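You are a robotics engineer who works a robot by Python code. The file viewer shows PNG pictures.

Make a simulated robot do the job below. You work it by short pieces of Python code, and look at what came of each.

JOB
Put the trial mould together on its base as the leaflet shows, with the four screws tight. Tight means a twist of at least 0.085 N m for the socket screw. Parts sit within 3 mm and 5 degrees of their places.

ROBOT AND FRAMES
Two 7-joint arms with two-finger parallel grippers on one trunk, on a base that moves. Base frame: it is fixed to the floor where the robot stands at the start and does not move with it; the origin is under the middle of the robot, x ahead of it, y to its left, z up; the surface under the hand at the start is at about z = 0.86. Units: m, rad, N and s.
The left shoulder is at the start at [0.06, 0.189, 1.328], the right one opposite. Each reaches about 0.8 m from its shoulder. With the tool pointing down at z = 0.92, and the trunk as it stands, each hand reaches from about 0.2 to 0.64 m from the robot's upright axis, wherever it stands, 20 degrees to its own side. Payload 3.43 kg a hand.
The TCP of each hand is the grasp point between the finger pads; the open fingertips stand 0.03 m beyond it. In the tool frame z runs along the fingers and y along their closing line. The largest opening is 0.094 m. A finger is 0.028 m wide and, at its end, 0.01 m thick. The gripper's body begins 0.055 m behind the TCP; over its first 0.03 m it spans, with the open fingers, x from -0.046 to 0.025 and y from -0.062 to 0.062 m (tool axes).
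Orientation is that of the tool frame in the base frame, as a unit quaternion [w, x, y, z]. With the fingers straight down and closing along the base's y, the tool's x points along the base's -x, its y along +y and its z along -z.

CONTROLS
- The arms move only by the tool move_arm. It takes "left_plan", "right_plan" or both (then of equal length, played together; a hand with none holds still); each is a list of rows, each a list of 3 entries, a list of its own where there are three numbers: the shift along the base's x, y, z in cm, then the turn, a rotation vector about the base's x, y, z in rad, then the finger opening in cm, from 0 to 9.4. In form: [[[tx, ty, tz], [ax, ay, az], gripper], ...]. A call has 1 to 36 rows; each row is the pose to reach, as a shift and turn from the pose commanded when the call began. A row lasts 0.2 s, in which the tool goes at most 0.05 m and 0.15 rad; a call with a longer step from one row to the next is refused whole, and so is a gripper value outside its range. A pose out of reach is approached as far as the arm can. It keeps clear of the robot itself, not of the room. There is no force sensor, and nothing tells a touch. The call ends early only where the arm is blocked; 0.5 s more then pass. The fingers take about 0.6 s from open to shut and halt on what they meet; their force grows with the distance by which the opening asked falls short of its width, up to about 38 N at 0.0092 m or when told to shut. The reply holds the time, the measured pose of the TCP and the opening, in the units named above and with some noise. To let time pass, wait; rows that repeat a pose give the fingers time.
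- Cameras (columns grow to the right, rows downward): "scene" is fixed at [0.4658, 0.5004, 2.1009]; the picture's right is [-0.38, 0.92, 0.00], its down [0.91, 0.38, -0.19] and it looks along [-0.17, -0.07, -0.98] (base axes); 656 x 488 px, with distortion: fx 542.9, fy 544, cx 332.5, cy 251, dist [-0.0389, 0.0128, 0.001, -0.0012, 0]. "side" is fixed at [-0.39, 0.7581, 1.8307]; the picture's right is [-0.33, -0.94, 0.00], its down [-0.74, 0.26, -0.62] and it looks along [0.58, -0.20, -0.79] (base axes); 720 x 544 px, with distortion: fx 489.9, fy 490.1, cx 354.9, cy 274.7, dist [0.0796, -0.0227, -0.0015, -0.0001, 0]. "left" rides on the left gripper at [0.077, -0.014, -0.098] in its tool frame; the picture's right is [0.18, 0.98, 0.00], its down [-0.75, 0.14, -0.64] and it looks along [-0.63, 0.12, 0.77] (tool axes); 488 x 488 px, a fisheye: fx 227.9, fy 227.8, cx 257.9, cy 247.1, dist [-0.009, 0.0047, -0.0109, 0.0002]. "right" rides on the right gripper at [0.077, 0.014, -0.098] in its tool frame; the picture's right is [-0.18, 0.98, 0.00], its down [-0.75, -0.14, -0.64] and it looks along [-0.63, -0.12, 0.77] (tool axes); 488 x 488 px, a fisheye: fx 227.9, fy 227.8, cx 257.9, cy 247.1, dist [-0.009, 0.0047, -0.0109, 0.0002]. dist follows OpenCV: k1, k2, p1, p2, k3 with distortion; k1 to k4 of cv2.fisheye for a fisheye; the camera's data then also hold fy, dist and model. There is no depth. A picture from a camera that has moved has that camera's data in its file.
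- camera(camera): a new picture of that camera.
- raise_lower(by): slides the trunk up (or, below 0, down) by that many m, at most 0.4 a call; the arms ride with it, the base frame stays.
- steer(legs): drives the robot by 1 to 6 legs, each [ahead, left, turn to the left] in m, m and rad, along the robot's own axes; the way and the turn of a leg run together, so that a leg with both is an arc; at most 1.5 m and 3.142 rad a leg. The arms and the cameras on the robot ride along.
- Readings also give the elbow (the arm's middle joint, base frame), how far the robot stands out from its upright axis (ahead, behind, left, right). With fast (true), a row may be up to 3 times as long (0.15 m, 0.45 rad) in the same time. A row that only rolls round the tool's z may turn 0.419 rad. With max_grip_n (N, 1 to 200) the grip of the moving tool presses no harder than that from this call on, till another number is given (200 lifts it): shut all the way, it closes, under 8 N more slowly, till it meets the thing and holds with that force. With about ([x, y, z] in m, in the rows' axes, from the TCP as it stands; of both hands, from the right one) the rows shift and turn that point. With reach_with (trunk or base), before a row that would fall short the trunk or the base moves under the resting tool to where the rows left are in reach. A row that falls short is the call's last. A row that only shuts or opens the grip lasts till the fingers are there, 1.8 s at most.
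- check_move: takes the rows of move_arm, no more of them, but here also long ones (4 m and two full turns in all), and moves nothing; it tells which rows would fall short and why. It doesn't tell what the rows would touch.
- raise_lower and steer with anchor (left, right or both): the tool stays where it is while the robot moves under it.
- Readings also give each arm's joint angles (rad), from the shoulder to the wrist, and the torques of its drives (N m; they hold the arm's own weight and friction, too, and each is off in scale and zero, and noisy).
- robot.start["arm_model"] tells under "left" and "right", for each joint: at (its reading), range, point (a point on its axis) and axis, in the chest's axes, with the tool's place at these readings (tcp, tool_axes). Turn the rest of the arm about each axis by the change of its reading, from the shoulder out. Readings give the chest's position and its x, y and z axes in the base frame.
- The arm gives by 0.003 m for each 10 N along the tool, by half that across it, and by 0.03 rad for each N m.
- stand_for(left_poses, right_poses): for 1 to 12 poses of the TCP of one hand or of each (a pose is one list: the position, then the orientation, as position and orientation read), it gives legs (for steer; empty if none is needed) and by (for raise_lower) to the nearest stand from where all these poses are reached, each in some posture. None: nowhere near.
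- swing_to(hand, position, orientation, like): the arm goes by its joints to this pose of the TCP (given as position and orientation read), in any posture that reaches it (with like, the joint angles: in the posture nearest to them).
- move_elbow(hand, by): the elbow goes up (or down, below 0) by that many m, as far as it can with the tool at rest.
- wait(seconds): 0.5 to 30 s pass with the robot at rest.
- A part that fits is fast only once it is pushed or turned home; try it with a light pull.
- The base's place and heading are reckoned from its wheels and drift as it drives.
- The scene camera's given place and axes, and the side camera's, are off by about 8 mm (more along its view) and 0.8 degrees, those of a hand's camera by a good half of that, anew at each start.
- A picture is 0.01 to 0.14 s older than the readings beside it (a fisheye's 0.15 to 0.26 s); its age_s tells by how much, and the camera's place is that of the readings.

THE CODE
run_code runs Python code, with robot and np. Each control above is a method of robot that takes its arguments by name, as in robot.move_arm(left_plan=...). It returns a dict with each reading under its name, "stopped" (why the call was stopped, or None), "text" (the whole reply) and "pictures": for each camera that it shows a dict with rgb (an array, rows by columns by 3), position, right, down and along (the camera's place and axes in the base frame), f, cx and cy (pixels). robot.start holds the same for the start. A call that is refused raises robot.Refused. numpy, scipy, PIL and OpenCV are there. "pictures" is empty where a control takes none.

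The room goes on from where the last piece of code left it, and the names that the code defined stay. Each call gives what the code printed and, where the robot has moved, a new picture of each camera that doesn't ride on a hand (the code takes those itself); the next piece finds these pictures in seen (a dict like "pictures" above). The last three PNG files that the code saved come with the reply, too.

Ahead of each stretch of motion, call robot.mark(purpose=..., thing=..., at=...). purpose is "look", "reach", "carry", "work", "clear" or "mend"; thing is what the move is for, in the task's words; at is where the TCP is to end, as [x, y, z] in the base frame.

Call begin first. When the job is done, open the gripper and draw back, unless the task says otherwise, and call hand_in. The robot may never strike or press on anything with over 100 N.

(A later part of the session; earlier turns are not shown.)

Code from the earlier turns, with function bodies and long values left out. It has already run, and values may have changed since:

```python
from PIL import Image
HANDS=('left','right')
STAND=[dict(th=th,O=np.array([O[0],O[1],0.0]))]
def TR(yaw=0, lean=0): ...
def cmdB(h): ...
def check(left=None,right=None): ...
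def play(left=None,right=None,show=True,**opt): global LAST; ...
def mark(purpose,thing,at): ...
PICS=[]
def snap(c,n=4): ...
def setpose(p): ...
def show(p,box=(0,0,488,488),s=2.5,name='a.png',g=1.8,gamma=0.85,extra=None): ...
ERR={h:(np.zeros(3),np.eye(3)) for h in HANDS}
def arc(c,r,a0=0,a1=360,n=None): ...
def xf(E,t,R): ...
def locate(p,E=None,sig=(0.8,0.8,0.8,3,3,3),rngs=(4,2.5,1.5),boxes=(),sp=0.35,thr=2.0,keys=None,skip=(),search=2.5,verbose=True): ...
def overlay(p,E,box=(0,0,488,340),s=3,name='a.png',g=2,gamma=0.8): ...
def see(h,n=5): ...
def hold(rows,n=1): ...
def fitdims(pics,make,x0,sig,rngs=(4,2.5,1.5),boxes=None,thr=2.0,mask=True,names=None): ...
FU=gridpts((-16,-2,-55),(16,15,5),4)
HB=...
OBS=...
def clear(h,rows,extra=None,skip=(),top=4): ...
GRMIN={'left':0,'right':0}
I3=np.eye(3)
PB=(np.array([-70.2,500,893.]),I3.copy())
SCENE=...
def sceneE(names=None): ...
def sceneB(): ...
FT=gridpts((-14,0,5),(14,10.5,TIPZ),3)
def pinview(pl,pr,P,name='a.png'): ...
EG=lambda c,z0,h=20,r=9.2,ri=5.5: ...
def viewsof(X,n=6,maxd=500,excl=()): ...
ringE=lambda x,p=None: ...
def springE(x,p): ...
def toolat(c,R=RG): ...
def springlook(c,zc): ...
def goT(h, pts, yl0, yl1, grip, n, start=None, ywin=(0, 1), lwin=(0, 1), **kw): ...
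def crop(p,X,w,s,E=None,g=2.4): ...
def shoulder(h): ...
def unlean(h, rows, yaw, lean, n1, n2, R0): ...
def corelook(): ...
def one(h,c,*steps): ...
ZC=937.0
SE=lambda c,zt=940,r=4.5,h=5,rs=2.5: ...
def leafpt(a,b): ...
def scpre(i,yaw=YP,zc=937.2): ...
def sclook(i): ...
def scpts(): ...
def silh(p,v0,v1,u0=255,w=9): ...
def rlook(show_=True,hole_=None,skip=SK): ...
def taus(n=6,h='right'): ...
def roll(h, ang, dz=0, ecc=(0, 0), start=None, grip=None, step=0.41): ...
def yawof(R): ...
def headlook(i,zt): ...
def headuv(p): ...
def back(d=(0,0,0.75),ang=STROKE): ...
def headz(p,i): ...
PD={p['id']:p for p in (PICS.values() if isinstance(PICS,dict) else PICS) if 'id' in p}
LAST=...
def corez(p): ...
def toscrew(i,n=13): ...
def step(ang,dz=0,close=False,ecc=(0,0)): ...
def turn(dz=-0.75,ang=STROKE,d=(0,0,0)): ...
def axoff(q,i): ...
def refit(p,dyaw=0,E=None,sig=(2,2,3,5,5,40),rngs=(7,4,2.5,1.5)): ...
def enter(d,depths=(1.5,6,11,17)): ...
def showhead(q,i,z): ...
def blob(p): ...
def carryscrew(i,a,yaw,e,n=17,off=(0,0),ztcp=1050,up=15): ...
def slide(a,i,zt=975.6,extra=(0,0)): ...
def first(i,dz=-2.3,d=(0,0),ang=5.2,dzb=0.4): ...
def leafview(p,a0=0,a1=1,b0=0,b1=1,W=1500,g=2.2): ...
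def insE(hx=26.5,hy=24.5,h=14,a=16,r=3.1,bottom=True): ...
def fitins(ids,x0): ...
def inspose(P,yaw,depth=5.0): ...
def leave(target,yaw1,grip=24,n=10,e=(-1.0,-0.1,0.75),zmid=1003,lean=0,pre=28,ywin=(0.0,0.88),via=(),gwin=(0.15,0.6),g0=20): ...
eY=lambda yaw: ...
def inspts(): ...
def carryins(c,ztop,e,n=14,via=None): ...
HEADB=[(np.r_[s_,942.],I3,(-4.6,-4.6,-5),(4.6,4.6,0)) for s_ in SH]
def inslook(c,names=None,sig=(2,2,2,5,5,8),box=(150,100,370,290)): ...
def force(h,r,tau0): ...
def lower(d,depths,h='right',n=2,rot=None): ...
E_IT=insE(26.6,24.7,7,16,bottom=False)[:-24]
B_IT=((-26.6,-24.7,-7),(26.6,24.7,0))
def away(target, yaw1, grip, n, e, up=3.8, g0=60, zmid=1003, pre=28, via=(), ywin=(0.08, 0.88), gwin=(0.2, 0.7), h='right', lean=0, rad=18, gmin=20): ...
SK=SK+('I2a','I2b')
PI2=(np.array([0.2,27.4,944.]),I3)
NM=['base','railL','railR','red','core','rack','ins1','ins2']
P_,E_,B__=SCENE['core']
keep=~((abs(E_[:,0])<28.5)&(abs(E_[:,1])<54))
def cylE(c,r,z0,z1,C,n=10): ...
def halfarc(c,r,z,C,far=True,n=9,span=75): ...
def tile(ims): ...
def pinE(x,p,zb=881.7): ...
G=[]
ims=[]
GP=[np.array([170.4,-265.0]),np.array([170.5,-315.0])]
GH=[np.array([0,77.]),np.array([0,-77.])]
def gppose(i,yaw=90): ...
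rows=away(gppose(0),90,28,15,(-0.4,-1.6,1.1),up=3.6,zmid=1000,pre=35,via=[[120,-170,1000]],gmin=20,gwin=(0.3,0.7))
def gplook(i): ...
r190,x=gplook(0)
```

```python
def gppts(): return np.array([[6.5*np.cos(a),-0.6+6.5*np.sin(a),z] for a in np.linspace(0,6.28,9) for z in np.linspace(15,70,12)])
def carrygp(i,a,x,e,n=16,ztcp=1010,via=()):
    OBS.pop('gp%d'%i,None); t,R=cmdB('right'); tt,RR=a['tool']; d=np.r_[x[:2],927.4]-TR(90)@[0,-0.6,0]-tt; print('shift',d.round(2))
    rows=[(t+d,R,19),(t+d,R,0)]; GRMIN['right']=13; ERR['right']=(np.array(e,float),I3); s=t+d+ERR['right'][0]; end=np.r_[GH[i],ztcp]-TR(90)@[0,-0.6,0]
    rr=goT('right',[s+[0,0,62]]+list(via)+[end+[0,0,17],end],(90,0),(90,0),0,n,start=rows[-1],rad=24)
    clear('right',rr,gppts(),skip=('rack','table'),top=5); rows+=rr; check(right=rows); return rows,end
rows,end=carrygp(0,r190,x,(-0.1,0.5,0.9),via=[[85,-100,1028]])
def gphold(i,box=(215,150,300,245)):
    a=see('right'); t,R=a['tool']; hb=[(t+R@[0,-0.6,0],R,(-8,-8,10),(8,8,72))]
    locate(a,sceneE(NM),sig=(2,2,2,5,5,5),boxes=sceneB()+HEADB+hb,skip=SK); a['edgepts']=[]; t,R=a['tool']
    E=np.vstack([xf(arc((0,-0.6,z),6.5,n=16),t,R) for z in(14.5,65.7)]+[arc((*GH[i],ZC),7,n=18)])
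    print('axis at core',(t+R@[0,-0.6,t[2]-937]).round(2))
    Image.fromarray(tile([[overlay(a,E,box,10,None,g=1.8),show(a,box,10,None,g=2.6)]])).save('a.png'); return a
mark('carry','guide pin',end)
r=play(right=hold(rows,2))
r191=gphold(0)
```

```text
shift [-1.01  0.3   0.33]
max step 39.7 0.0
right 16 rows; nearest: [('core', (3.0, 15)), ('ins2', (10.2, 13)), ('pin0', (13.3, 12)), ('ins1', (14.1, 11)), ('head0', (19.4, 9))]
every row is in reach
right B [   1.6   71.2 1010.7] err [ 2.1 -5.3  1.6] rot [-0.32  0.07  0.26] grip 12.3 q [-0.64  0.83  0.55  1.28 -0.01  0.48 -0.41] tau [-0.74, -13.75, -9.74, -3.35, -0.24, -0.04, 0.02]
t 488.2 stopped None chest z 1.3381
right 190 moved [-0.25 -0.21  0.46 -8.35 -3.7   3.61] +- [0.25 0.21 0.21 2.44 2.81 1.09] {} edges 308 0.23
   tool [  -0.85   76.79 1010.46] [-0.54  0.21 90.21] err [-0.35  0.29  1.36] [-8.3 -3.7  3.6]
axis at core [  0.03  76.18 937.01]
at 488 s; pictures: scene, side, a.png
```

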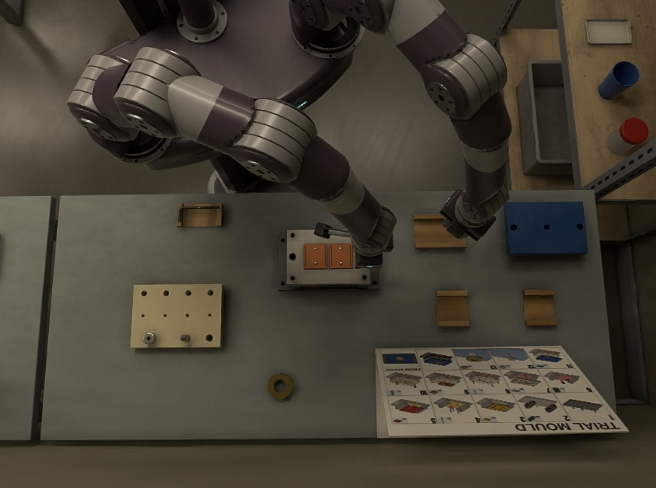

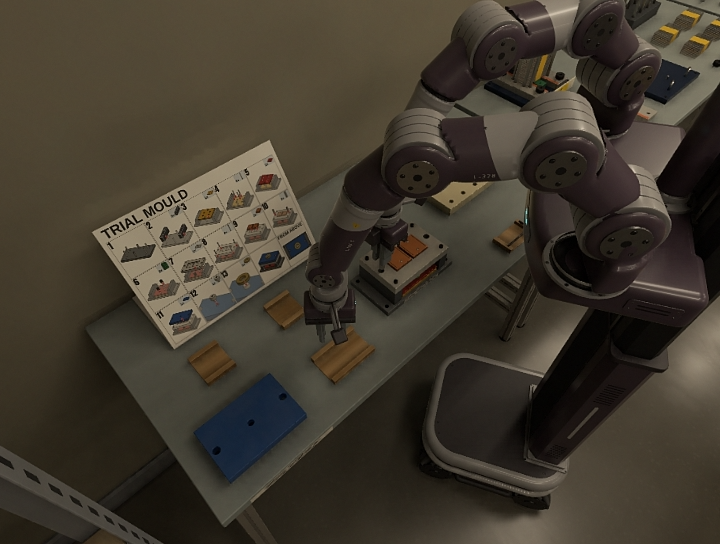

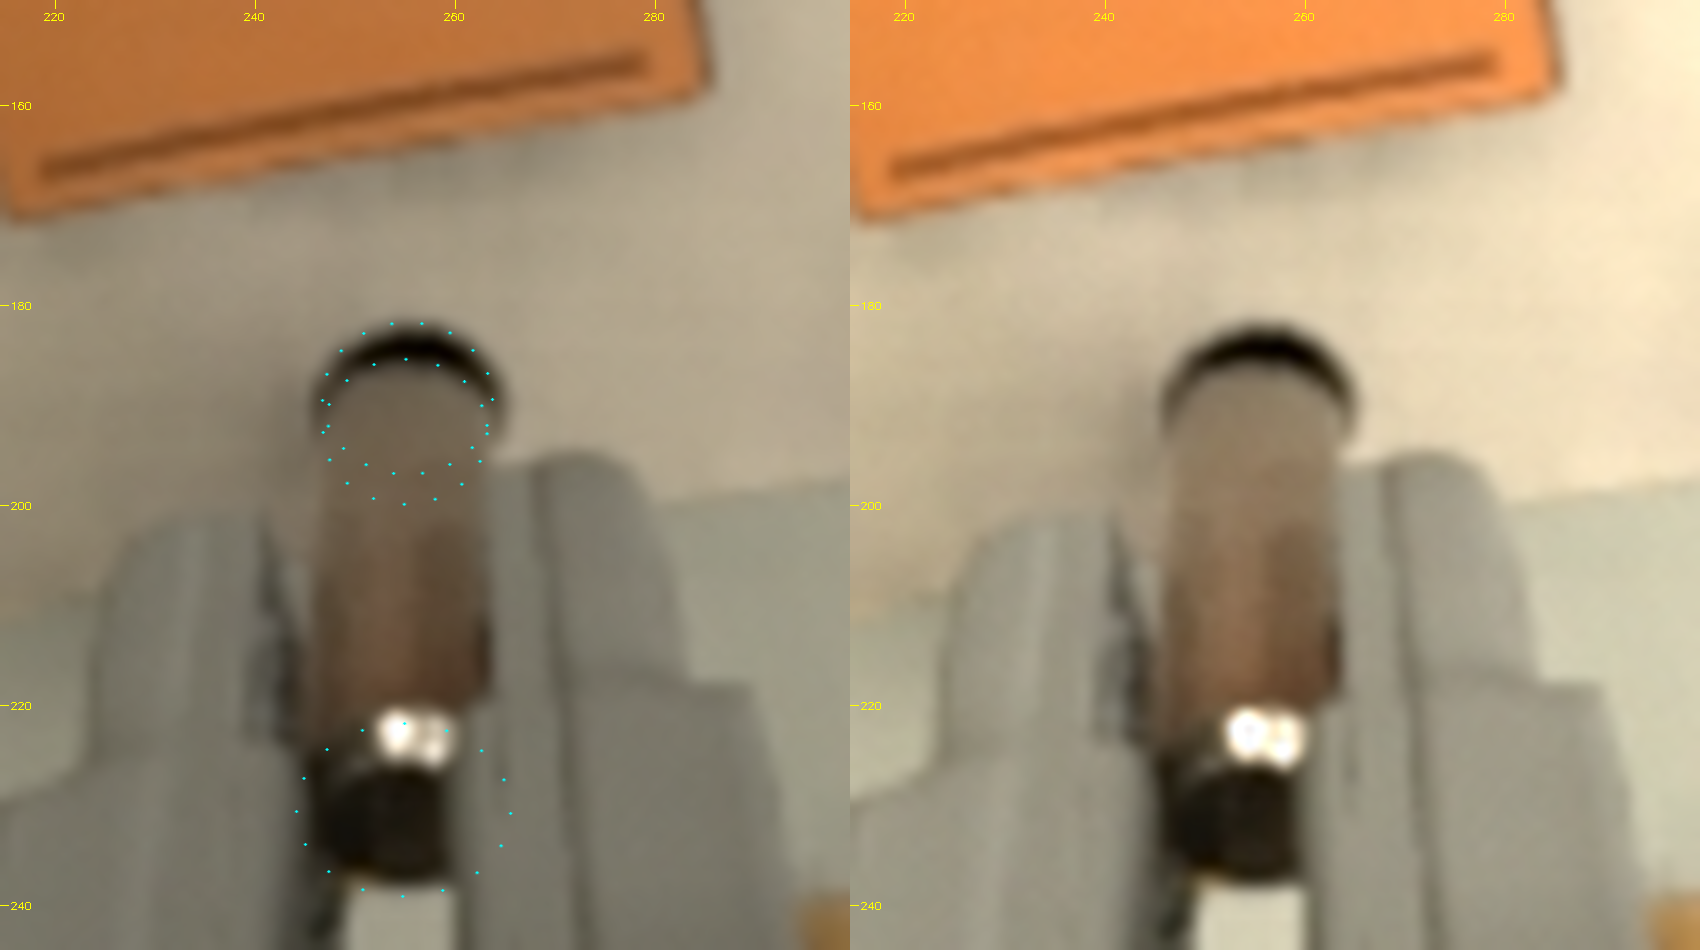

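```python
TAU0=np.array(LAST['right_joint torques'])
r=lower((-0.25,0.55),(2,5.5,9,13),rot=(0.3,0,0),n=1); F=force('right',r,TAU0)
if F[2]>-6:
    r=lower((0,0),(3,7,10.5,13),n=1); print(force('right',r,TAU0))
r192=gphold(0)
```

```text
right B [  2.8  73.3 997.7] err [ 3.6 -3.6  1.6] rot [-0.05  0.03  0.17] grip 12.3 q [-0.64  0.87  0.56  1.26  0.    0.46 -0.42] tau [-0.29, -13.08, -8.78, -2.46, -0.15, 0.3, -0.06]
t 489.4 stopped None chest z 1.3381
force [ 0.1 -2.2 -0.1]
right B [  4.   73.3 983.6] err [ 4.8 -3.5  0.5] rot [-0.24 -0.1   0.17] grip 12.3 q [-0.64  0.9   0.56  1.23 -0.    0.44 -0.41] tau [-0.86, -13.38, -7.98, -1.84, -0.02, 0.39, -0.05]
t 490.6 stopped None chest z 1.3381
force [-2.  -1.4  1.8]
[-2.  -3.6  1.8]
right 191 moved [ 0.37  0.29 -0.19 -1.85 -0.83  0.26] +- [0.16 0.13 0.18 2.2  2.42 1.03] {} edges 290 0.25
   tool [ -0.72  77.44 984.27] [-0.43  0.02 90.22] err [0.03 0.58 1.17] [-10.2  -4.5   3.9]
axis at core [  0.09  77.21 937.  ]
at 491 s; pictures: scene, side, a.png
```

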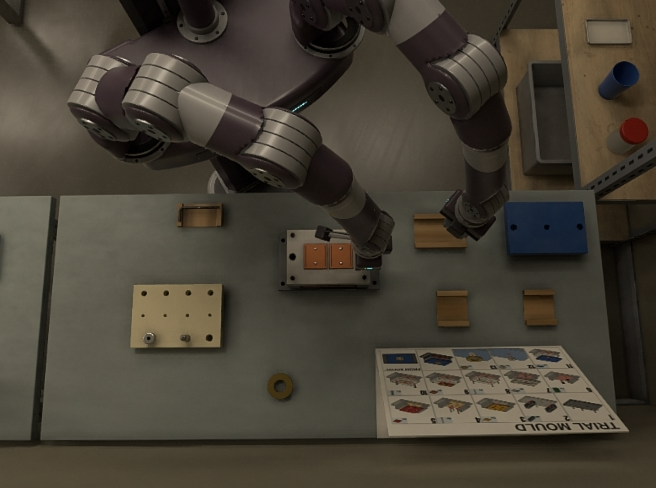

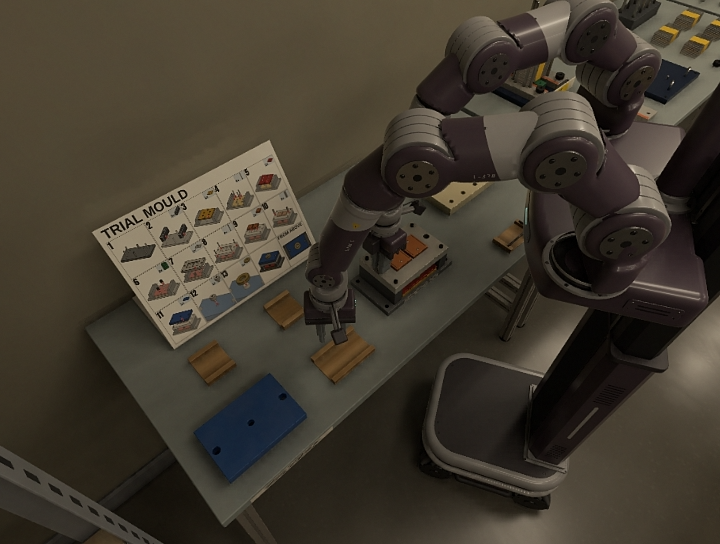

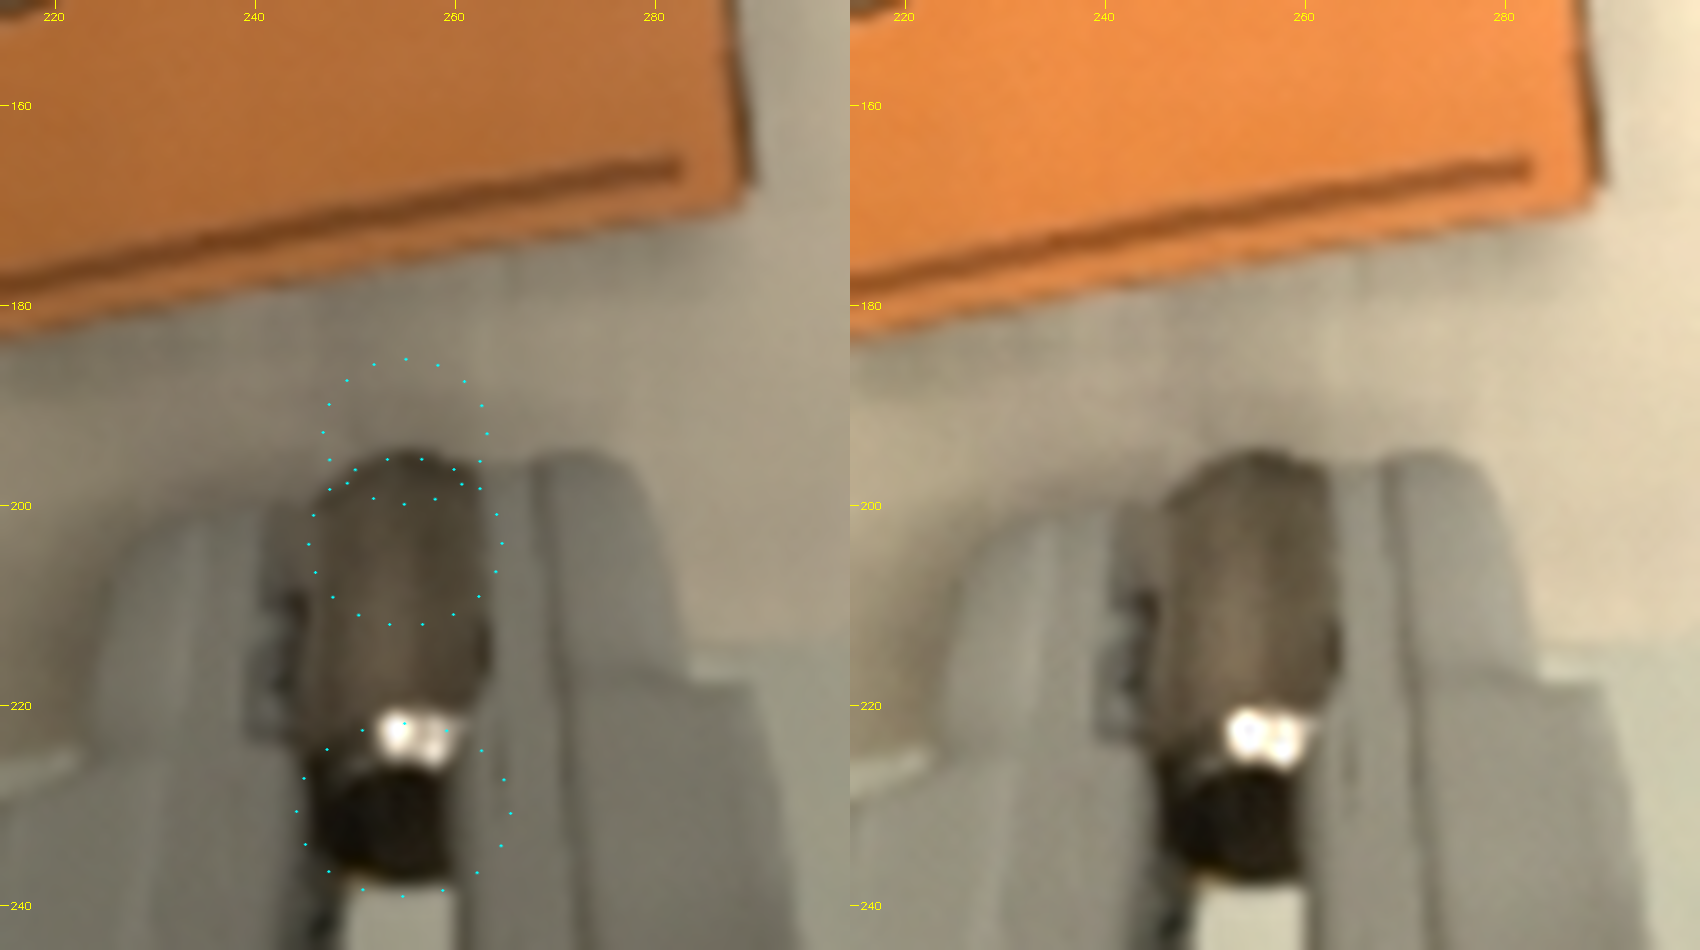

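```python
r=lower((0,-0.1),(3,6),n=1); print(force('right',r,TAU0))
r193=gphold(0)
```

```text
right B [  3.3  73.2 981.3] err [ 4.1 -3.6  4.2] rot [-0.05  0.03  0.17] grip 12.3 q [-0.63  0.92  0.56  1.22  0.    0.44 -0.42] tau [0.07, -9.68, -6.19, -1.68, -0.24, 0.18, -0.05]
t 491.3 stopped None chest z 1.3388
force [  3.1   1.8 -10.5]
[ 1.1 -1.9 -8.7]
right 192 moved [-0.1   0.15  2.22 -0.67 -0.08 -0.2 ] +- [0.16 0.13 0.18 2.25 2.42 1.07] {} edges 284 0.28
   tool [ -0.82  77.49 980.49] [-0.46  0.05 90.21] err [-0.07  0.73  3.39] [-10.9  -4.6   3.7]
axis at core [ -0.03  77.25 937.  ]
at 491 s; pictures: scene, side, a.png
```

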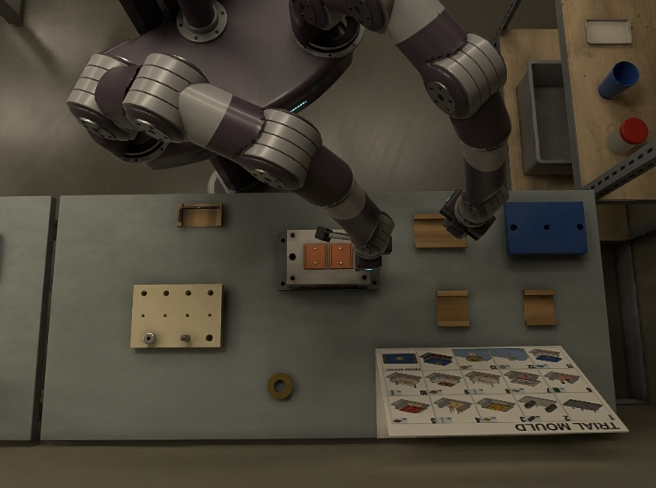

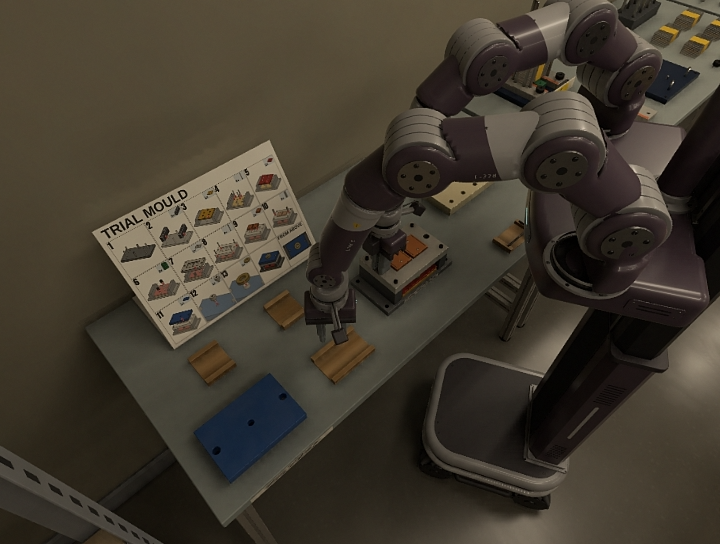

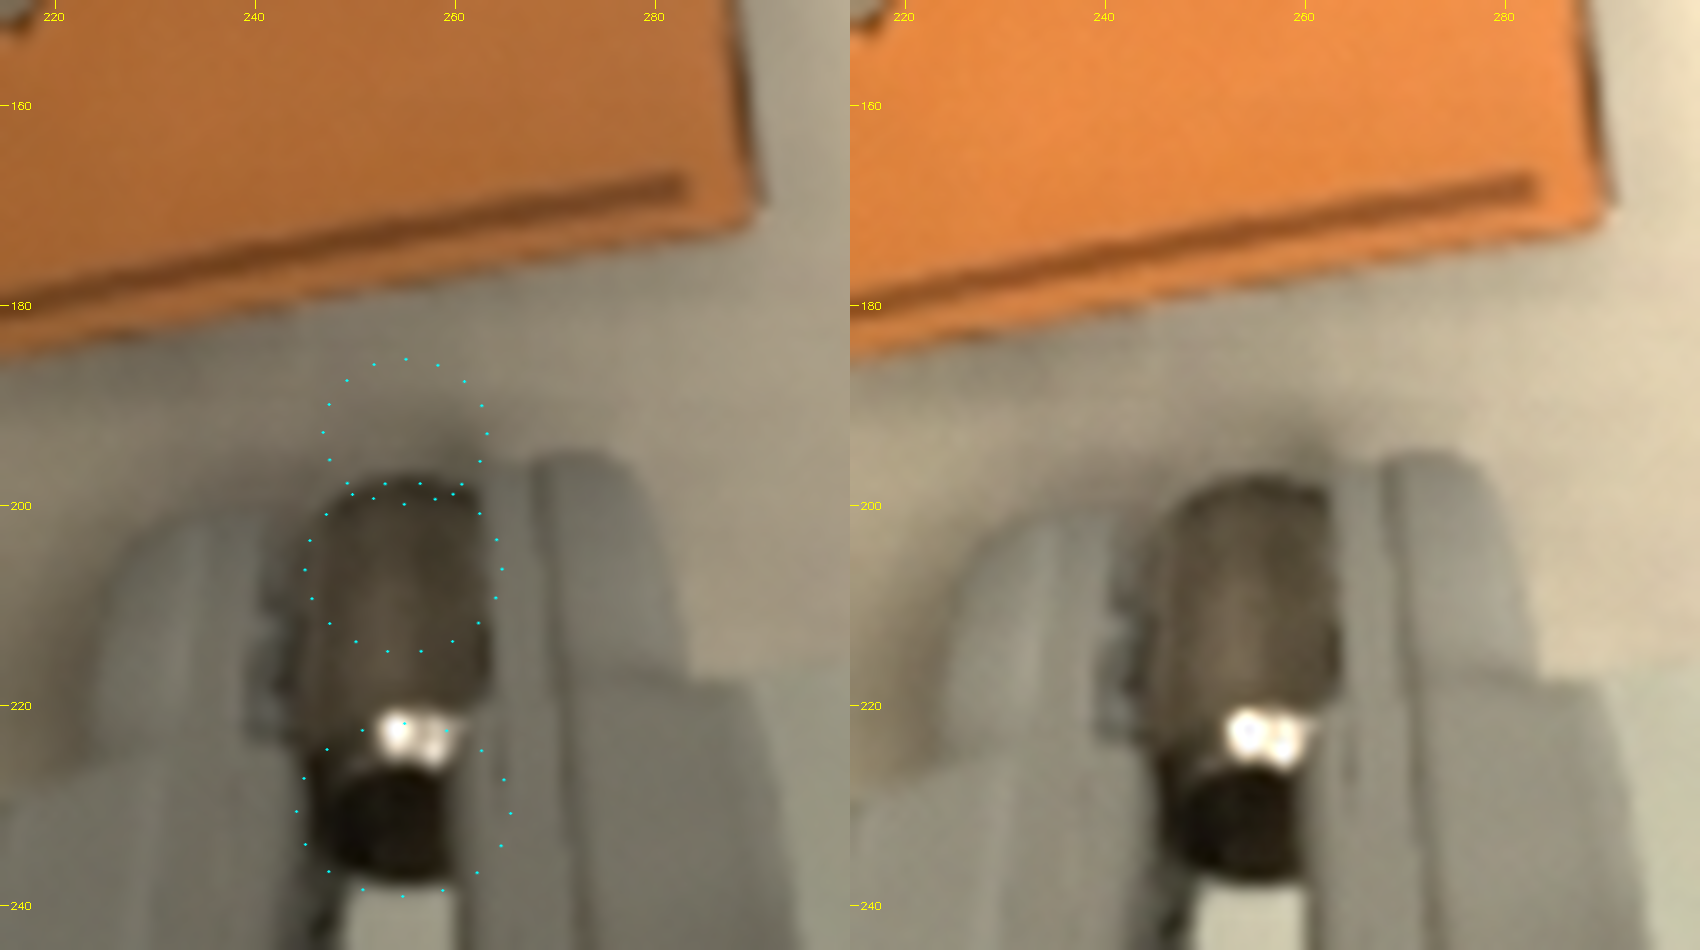

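```python
OBS['g0']=([-6.5,70.5,937],[6.5,83.5,966.5])
rows=away(gppose(1),90,28,15,(0.3,-1.6,0.9),up=2.5,g0=26,zmid=1015,pre=35,via=[[110,-170,1005]],gmin=20,gwin=(0.3,0.7))
mark('reach','guide pin',gppose(1))
r=play(right=hold(rows))
r194,x=gplook(1)
```

```text
max step 46.2 0.0
right 15 rows; nearest: [('g0', (3.0, 0)), ('gp1', (5.3, 12)), ('core', (8.0, 0)), ('ins2', (8.9, 0)), ('rack', (10.9, 14))]
every row is in reach
right B [ 173.9 -318.2  926.6] err [ 4.3 -4.8  0.1] rot [-0.16  0.03  0.26] grip 27.6 q [ 0.49  0.87  0.76  1.4  -0.03  0.12 -1.52] tau [-0.81, -12.43, -7.11, -1.54, -0.2, -0.2, 0.0]
t 495.9 stopped None chest z 1.3397
right 193 moved [ 0.77 -1.23 -0.47 -1.61  2.96  2.73] +- [0.15 0.15 0.17 1.32 1.86 0.75] {} edges 230 0.13
   tool [ 170.67 -316.23  926.93] [ 0.06  0.21 90.16] err [ 1.07 -2.83  0.43] [-1.6  3.   2.7]
dims [ 170.43 -314.98    6.42  912.88] +- [0.15 0.34 0.1  0.29] n [26] med 0.31
at 496 s; pictures: scene, side, a.png
```

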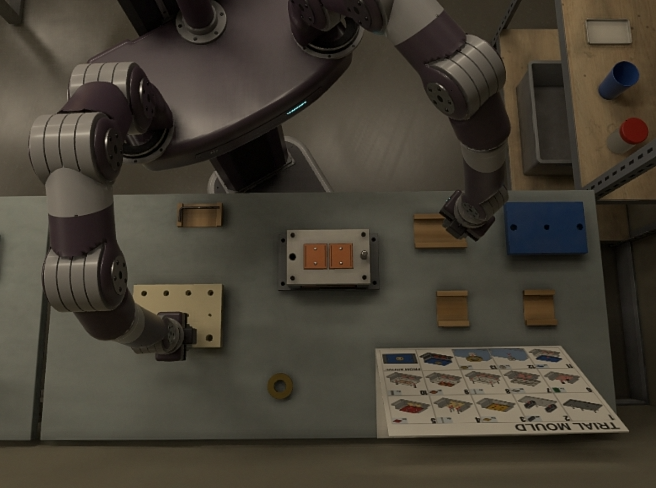

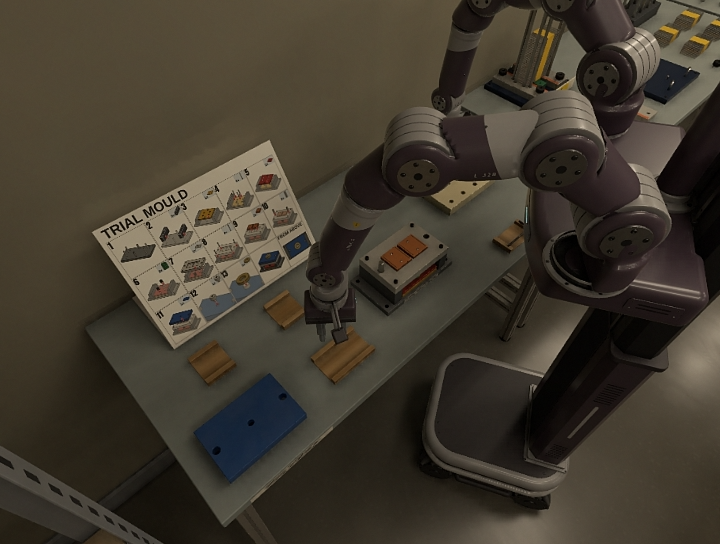

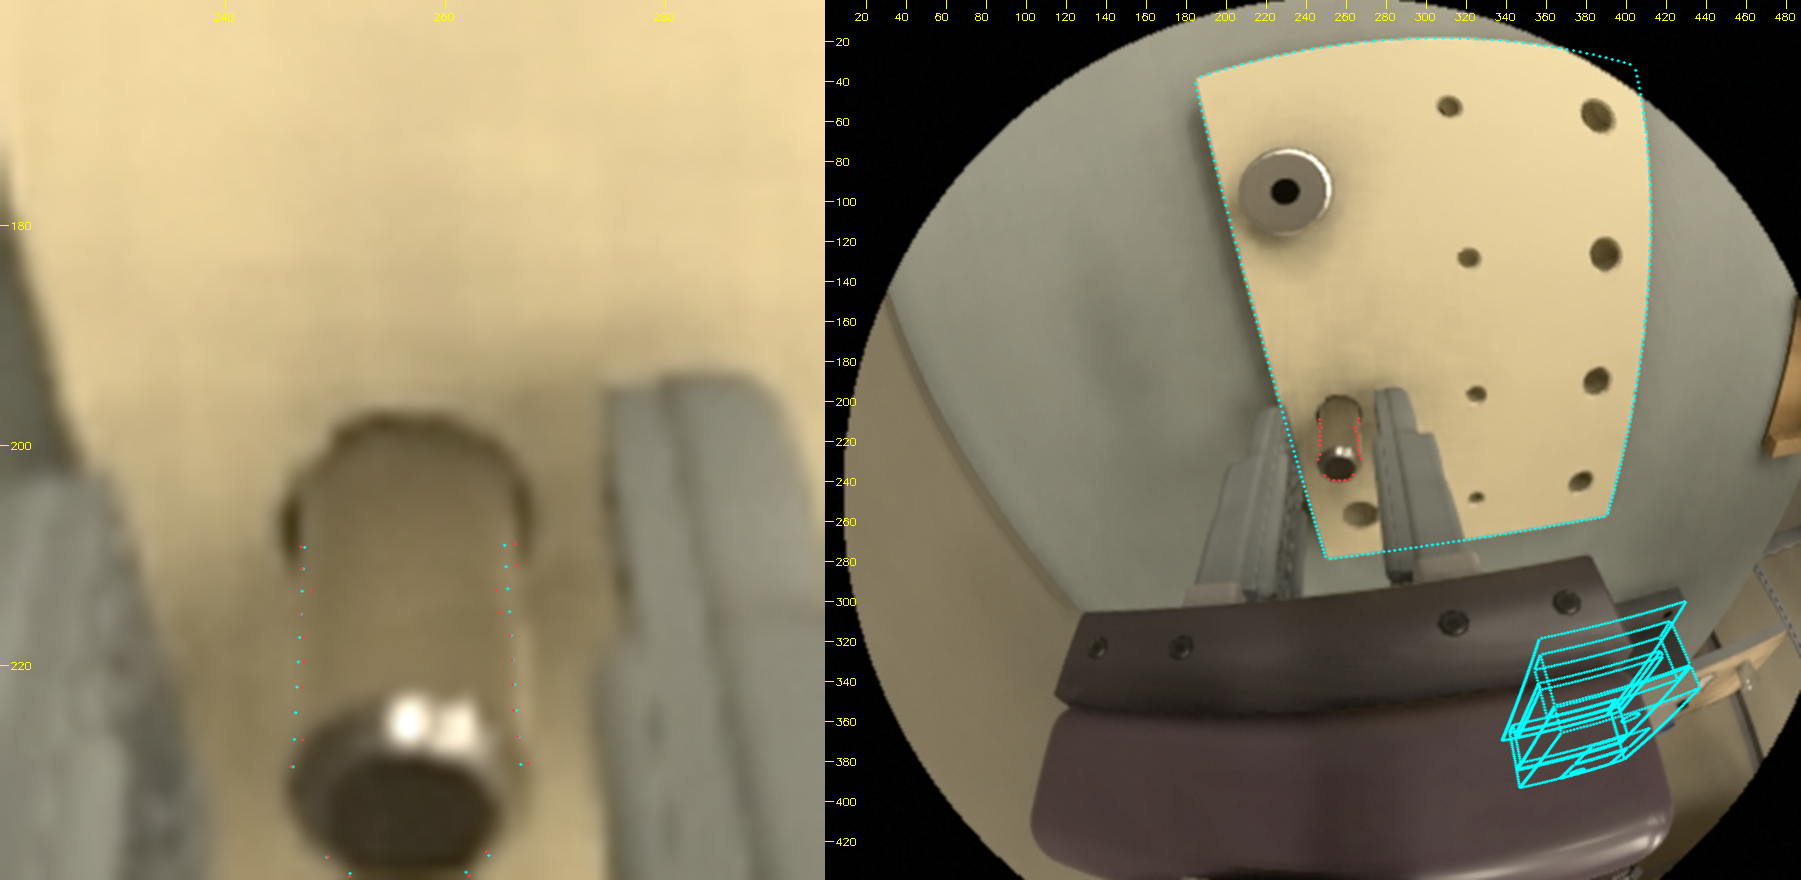

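```python
rows,end=carrygp(1,r194,x,(-0.2,0.0,0.9),n=13,ztcp=1007)
mark('carry','guide pin',end)
r=play(right=hold(rows,2))
r195=gphold(1)
```

```text
shift [-0.84  1.24  0.47]
max step 38.5 0.0
right 13 rows; nearest: [('core', (0.0, 12)), ('ins1', (18.0, 11)), ('railR', (21.6, 12)), ('head0', (26.1, 10)), ('head1', (36.0, 11))]
every row is in reach
right B [   3.5  -81.6 1007.2] err [ 3.9 -4.6  1.1] rot [-0.28  0.22  0.26] grip 12.5 q [-0.43  0.49  0.85  1.69 -0.    0.12 -0.62] tau [-0.29, -10.34, -7.49, -1.22, -0.12, -0.14, -0.05]
t 500.2 stopped None chest z 1.335
right 194 moved [-0.47 -0.14  0.25 -3.37  2.95  1.9 ] +- [0.28 0.19 0.21 1.55 2.35 1.1 ] {'BH1': [-0.1, -0.2], 'BH4': [0.1, -0.3]} edges 415 0.17
   tool [  -1.07  -77.14 1007.25] [-0.02  0.28 90.11] err [-0.67 -0.14  1.15] [-3.4  2.9  1.9]
axis at core [ -0.68 -77.38 937.  ]
at 500 s; pictures: scene, side, a.png
```

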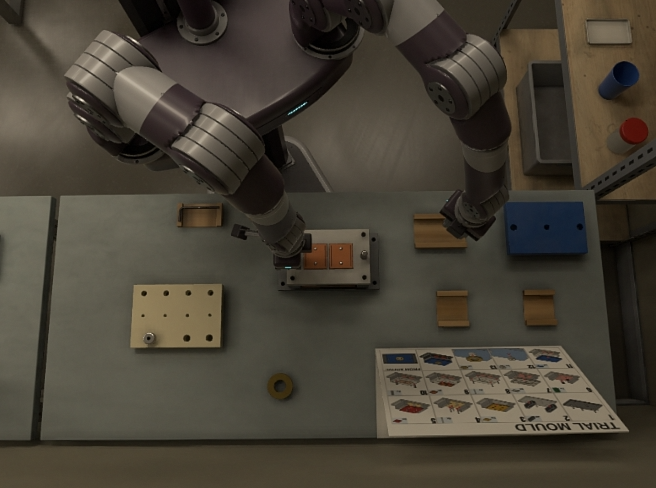

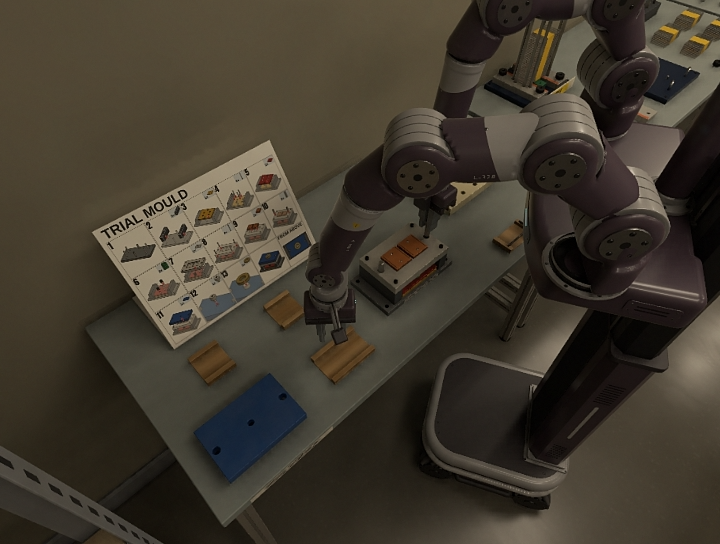

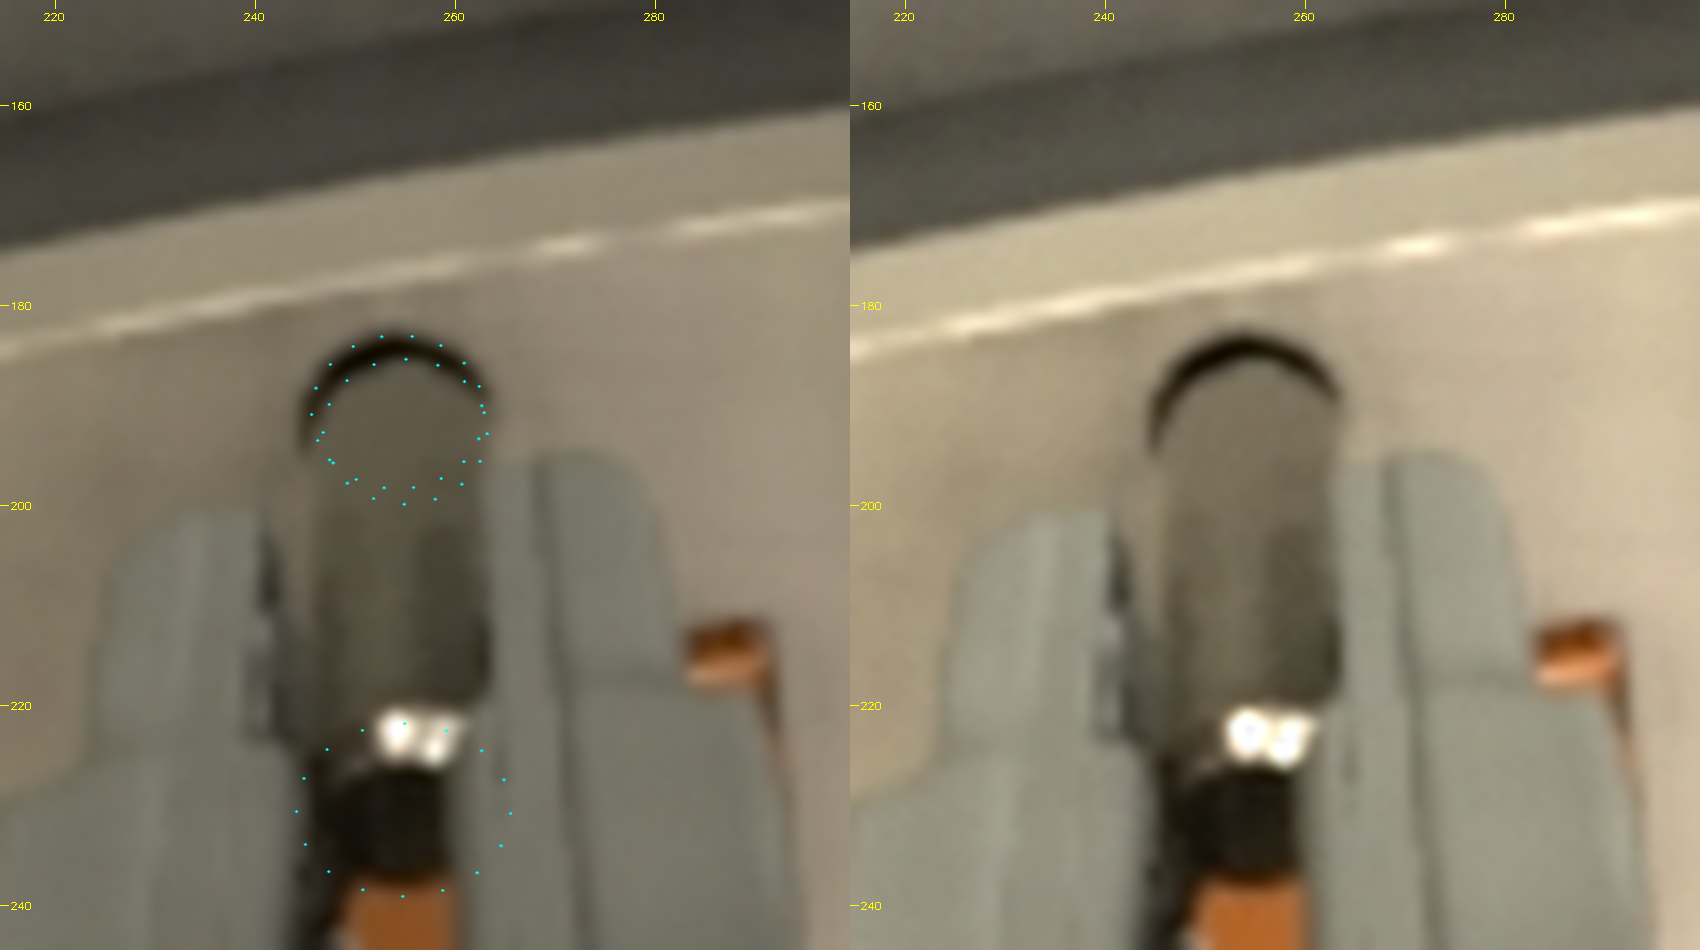

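```python
TAU0=np.array(LAST['right_joint torques'])
r=lower((0.7,0.35),(1.5,4,7.5,11),n=1); F=force('right',r,TAU0)
if F[2]>-6:
    r=lower((0,0),(4,9,13.5,16.5,19.5),n=1); print(force('right',r,TAU0))
r196=gphold(1)
```

```text
right B [  4.3 -80.  994.9] err [ 4.  -3.4 -0.2] rot [-0.19  0.29  0.17] grip 12.5 q [-0.43  0.53  0.86  1.66  0.02  0.1  -0.64] tau [0.35, -10.47, -6.98, -0.97, -0.4, -0.08, 0.08]
t 501.4 stopped None chest z 1.3349
force [ 1.3 -2.   0.8]
right B [  3.6 -79.7 981.8] err [ 3.3 -3.1  6.2] rot [-0.22  0.13  0.1 ] grip 12.5 q [-0.43  0.58  0.87  1.62  0.01  0.08 -0.63] tau [-0.18, -5.38, -4.07, -0.73, -0.29, -0.12, 0.0]
t 502.7 stopped None chest z 1.3354
force [ -0.5   2.3 -18.1]
[  0.7   0.4 -17.2]
right 195 moved [ 0.28  0.16  4.23  1.17 -0.91 -0.34] +- [0.25 0.15 0.18 1.57 2.67 1.51] {'BH1': [-0.1, -0.3], 'BH4': [0.0, -0.2]} edges 373 0.23
   tool [ -0.09 -76.63 980.99] [-0.01  0.19 90.09] err [-0.39  0.02  5.39] [-2.2  2.   1.6]
axis at core [  0.42 -76.72 937.  ]
at 503 s; pictures: scene, side, a.png
```

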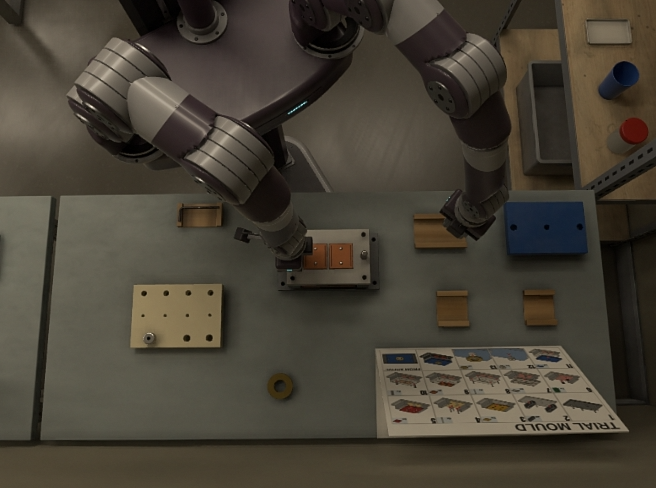

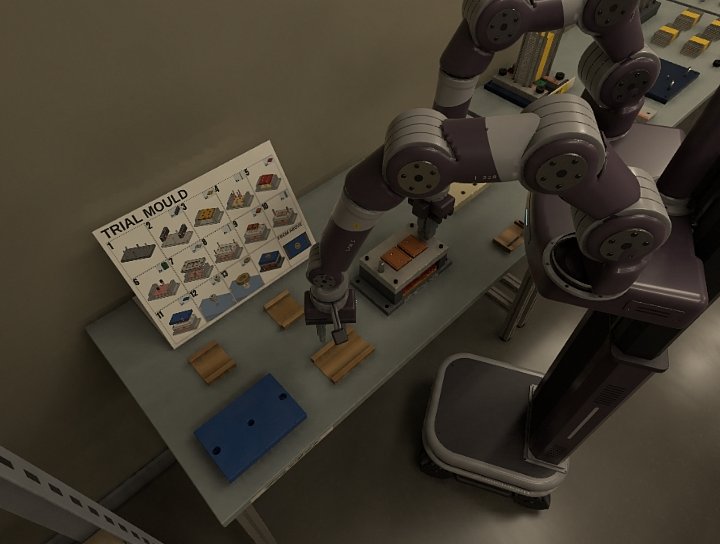

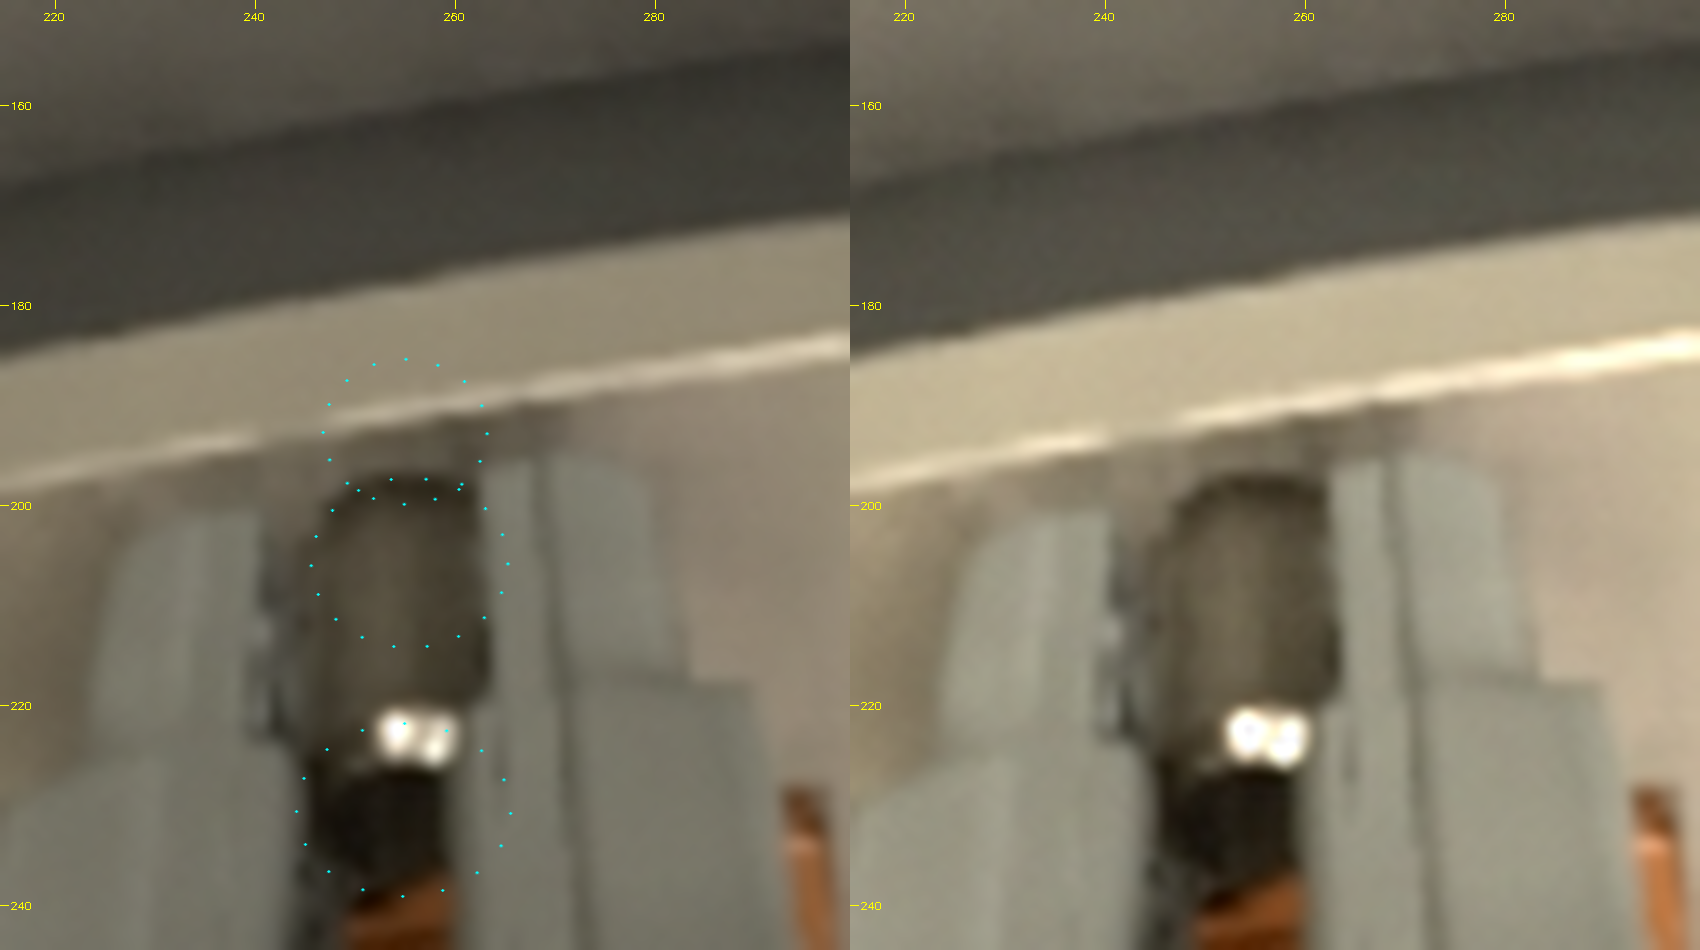

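```python
OBS['g1']=([-6.5,-83.5,937],[6.5,-70.5,966.5])
print(STAND); print(PB,SCENE['blue'][2]); print(FT.min(0),FT.max(0),FU.min(0),FU.max(0),HB.min(0),HB.max(0))
print([(p['id'],p['cam']) for p in PICS if p['cam'] not in HANDS and 'id' in p])
```

```text
[{'th': np.float64(0.42085117771485653), 'O': array([0.2887, 0.4115, 0.    ])}, {'th': np.float64(0.40909528866232586), 'O': array([0.2928, 0.4108, 0.    ])}, {'th': np.float64(0.40857989213684137), 'O': array([0.2873, 0.4124, 0.    ])}, {'th': np.float64(0.4077226692913492), 'O': array([0.2888, 0.414 , 0.    ])}, {'th': np.float64(0.4056089293237079), 'O': array([0.2899, 0.4123, 0.    ])}, {'th': np.float64(0.408512748268724), 'O': array([0.2869, 0.4118, 0.    ])}]
(array([-70.2, 500. , 893. ]), array([[1., 0., 0.],
       [0., 1., 0.],
       [0., 0., 1.]])) ((-60, -90, -20), (60, 90, 0))
[-14.   0.   5.] [14.  10.5 34.5] [-16.  -2. -55.] [16. 15.  5.] [ -46.  -52. -250.] [ 40.  52. -55.]
[(0, 'scene'), (1, 'side'), (4, 'scene'), (5, 'side'), (16, 'scene'), (17, 'side'), (24, 'side'), (25, 'scene'), (46, 'side'), (129, 'side'), (141, 'scene'), (142, 'side')]
at 503 s; pictures: none, as the robot has not moved
```

```python
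sc=snap('scene',6); setpose(sc); sd=snap('side',6); setpose(sd); l0=see('left')
Image.fromarray(tile([[show(sc,(440,0,656,300),4,None,g=2.0),show(sd,(0,200,260,544),3.5,None,g=2.2)]])).save('a.png')
print(sc['Cc'],sd['Cc'])
for X in([-180,660,1300],[-180,660,1000],[-300,660,1100]): print(X,viewsof(np.array(X,float),10,maxd=1200))
Image.fromarray(show(l0,(0,0,488,488),2.5,None,g=2.0)).save('b.png')
```

```text
[ 200.0568    3.3956 2094.6401] [-475.7578  591.9038 1827.0914]
[-180, 660, 1300] []
[-180, 660, 1000] [(354, 93)]
[-300, 660, 1100] [(451, 6)]
at 503 s; pictures: a.png, b.png
```

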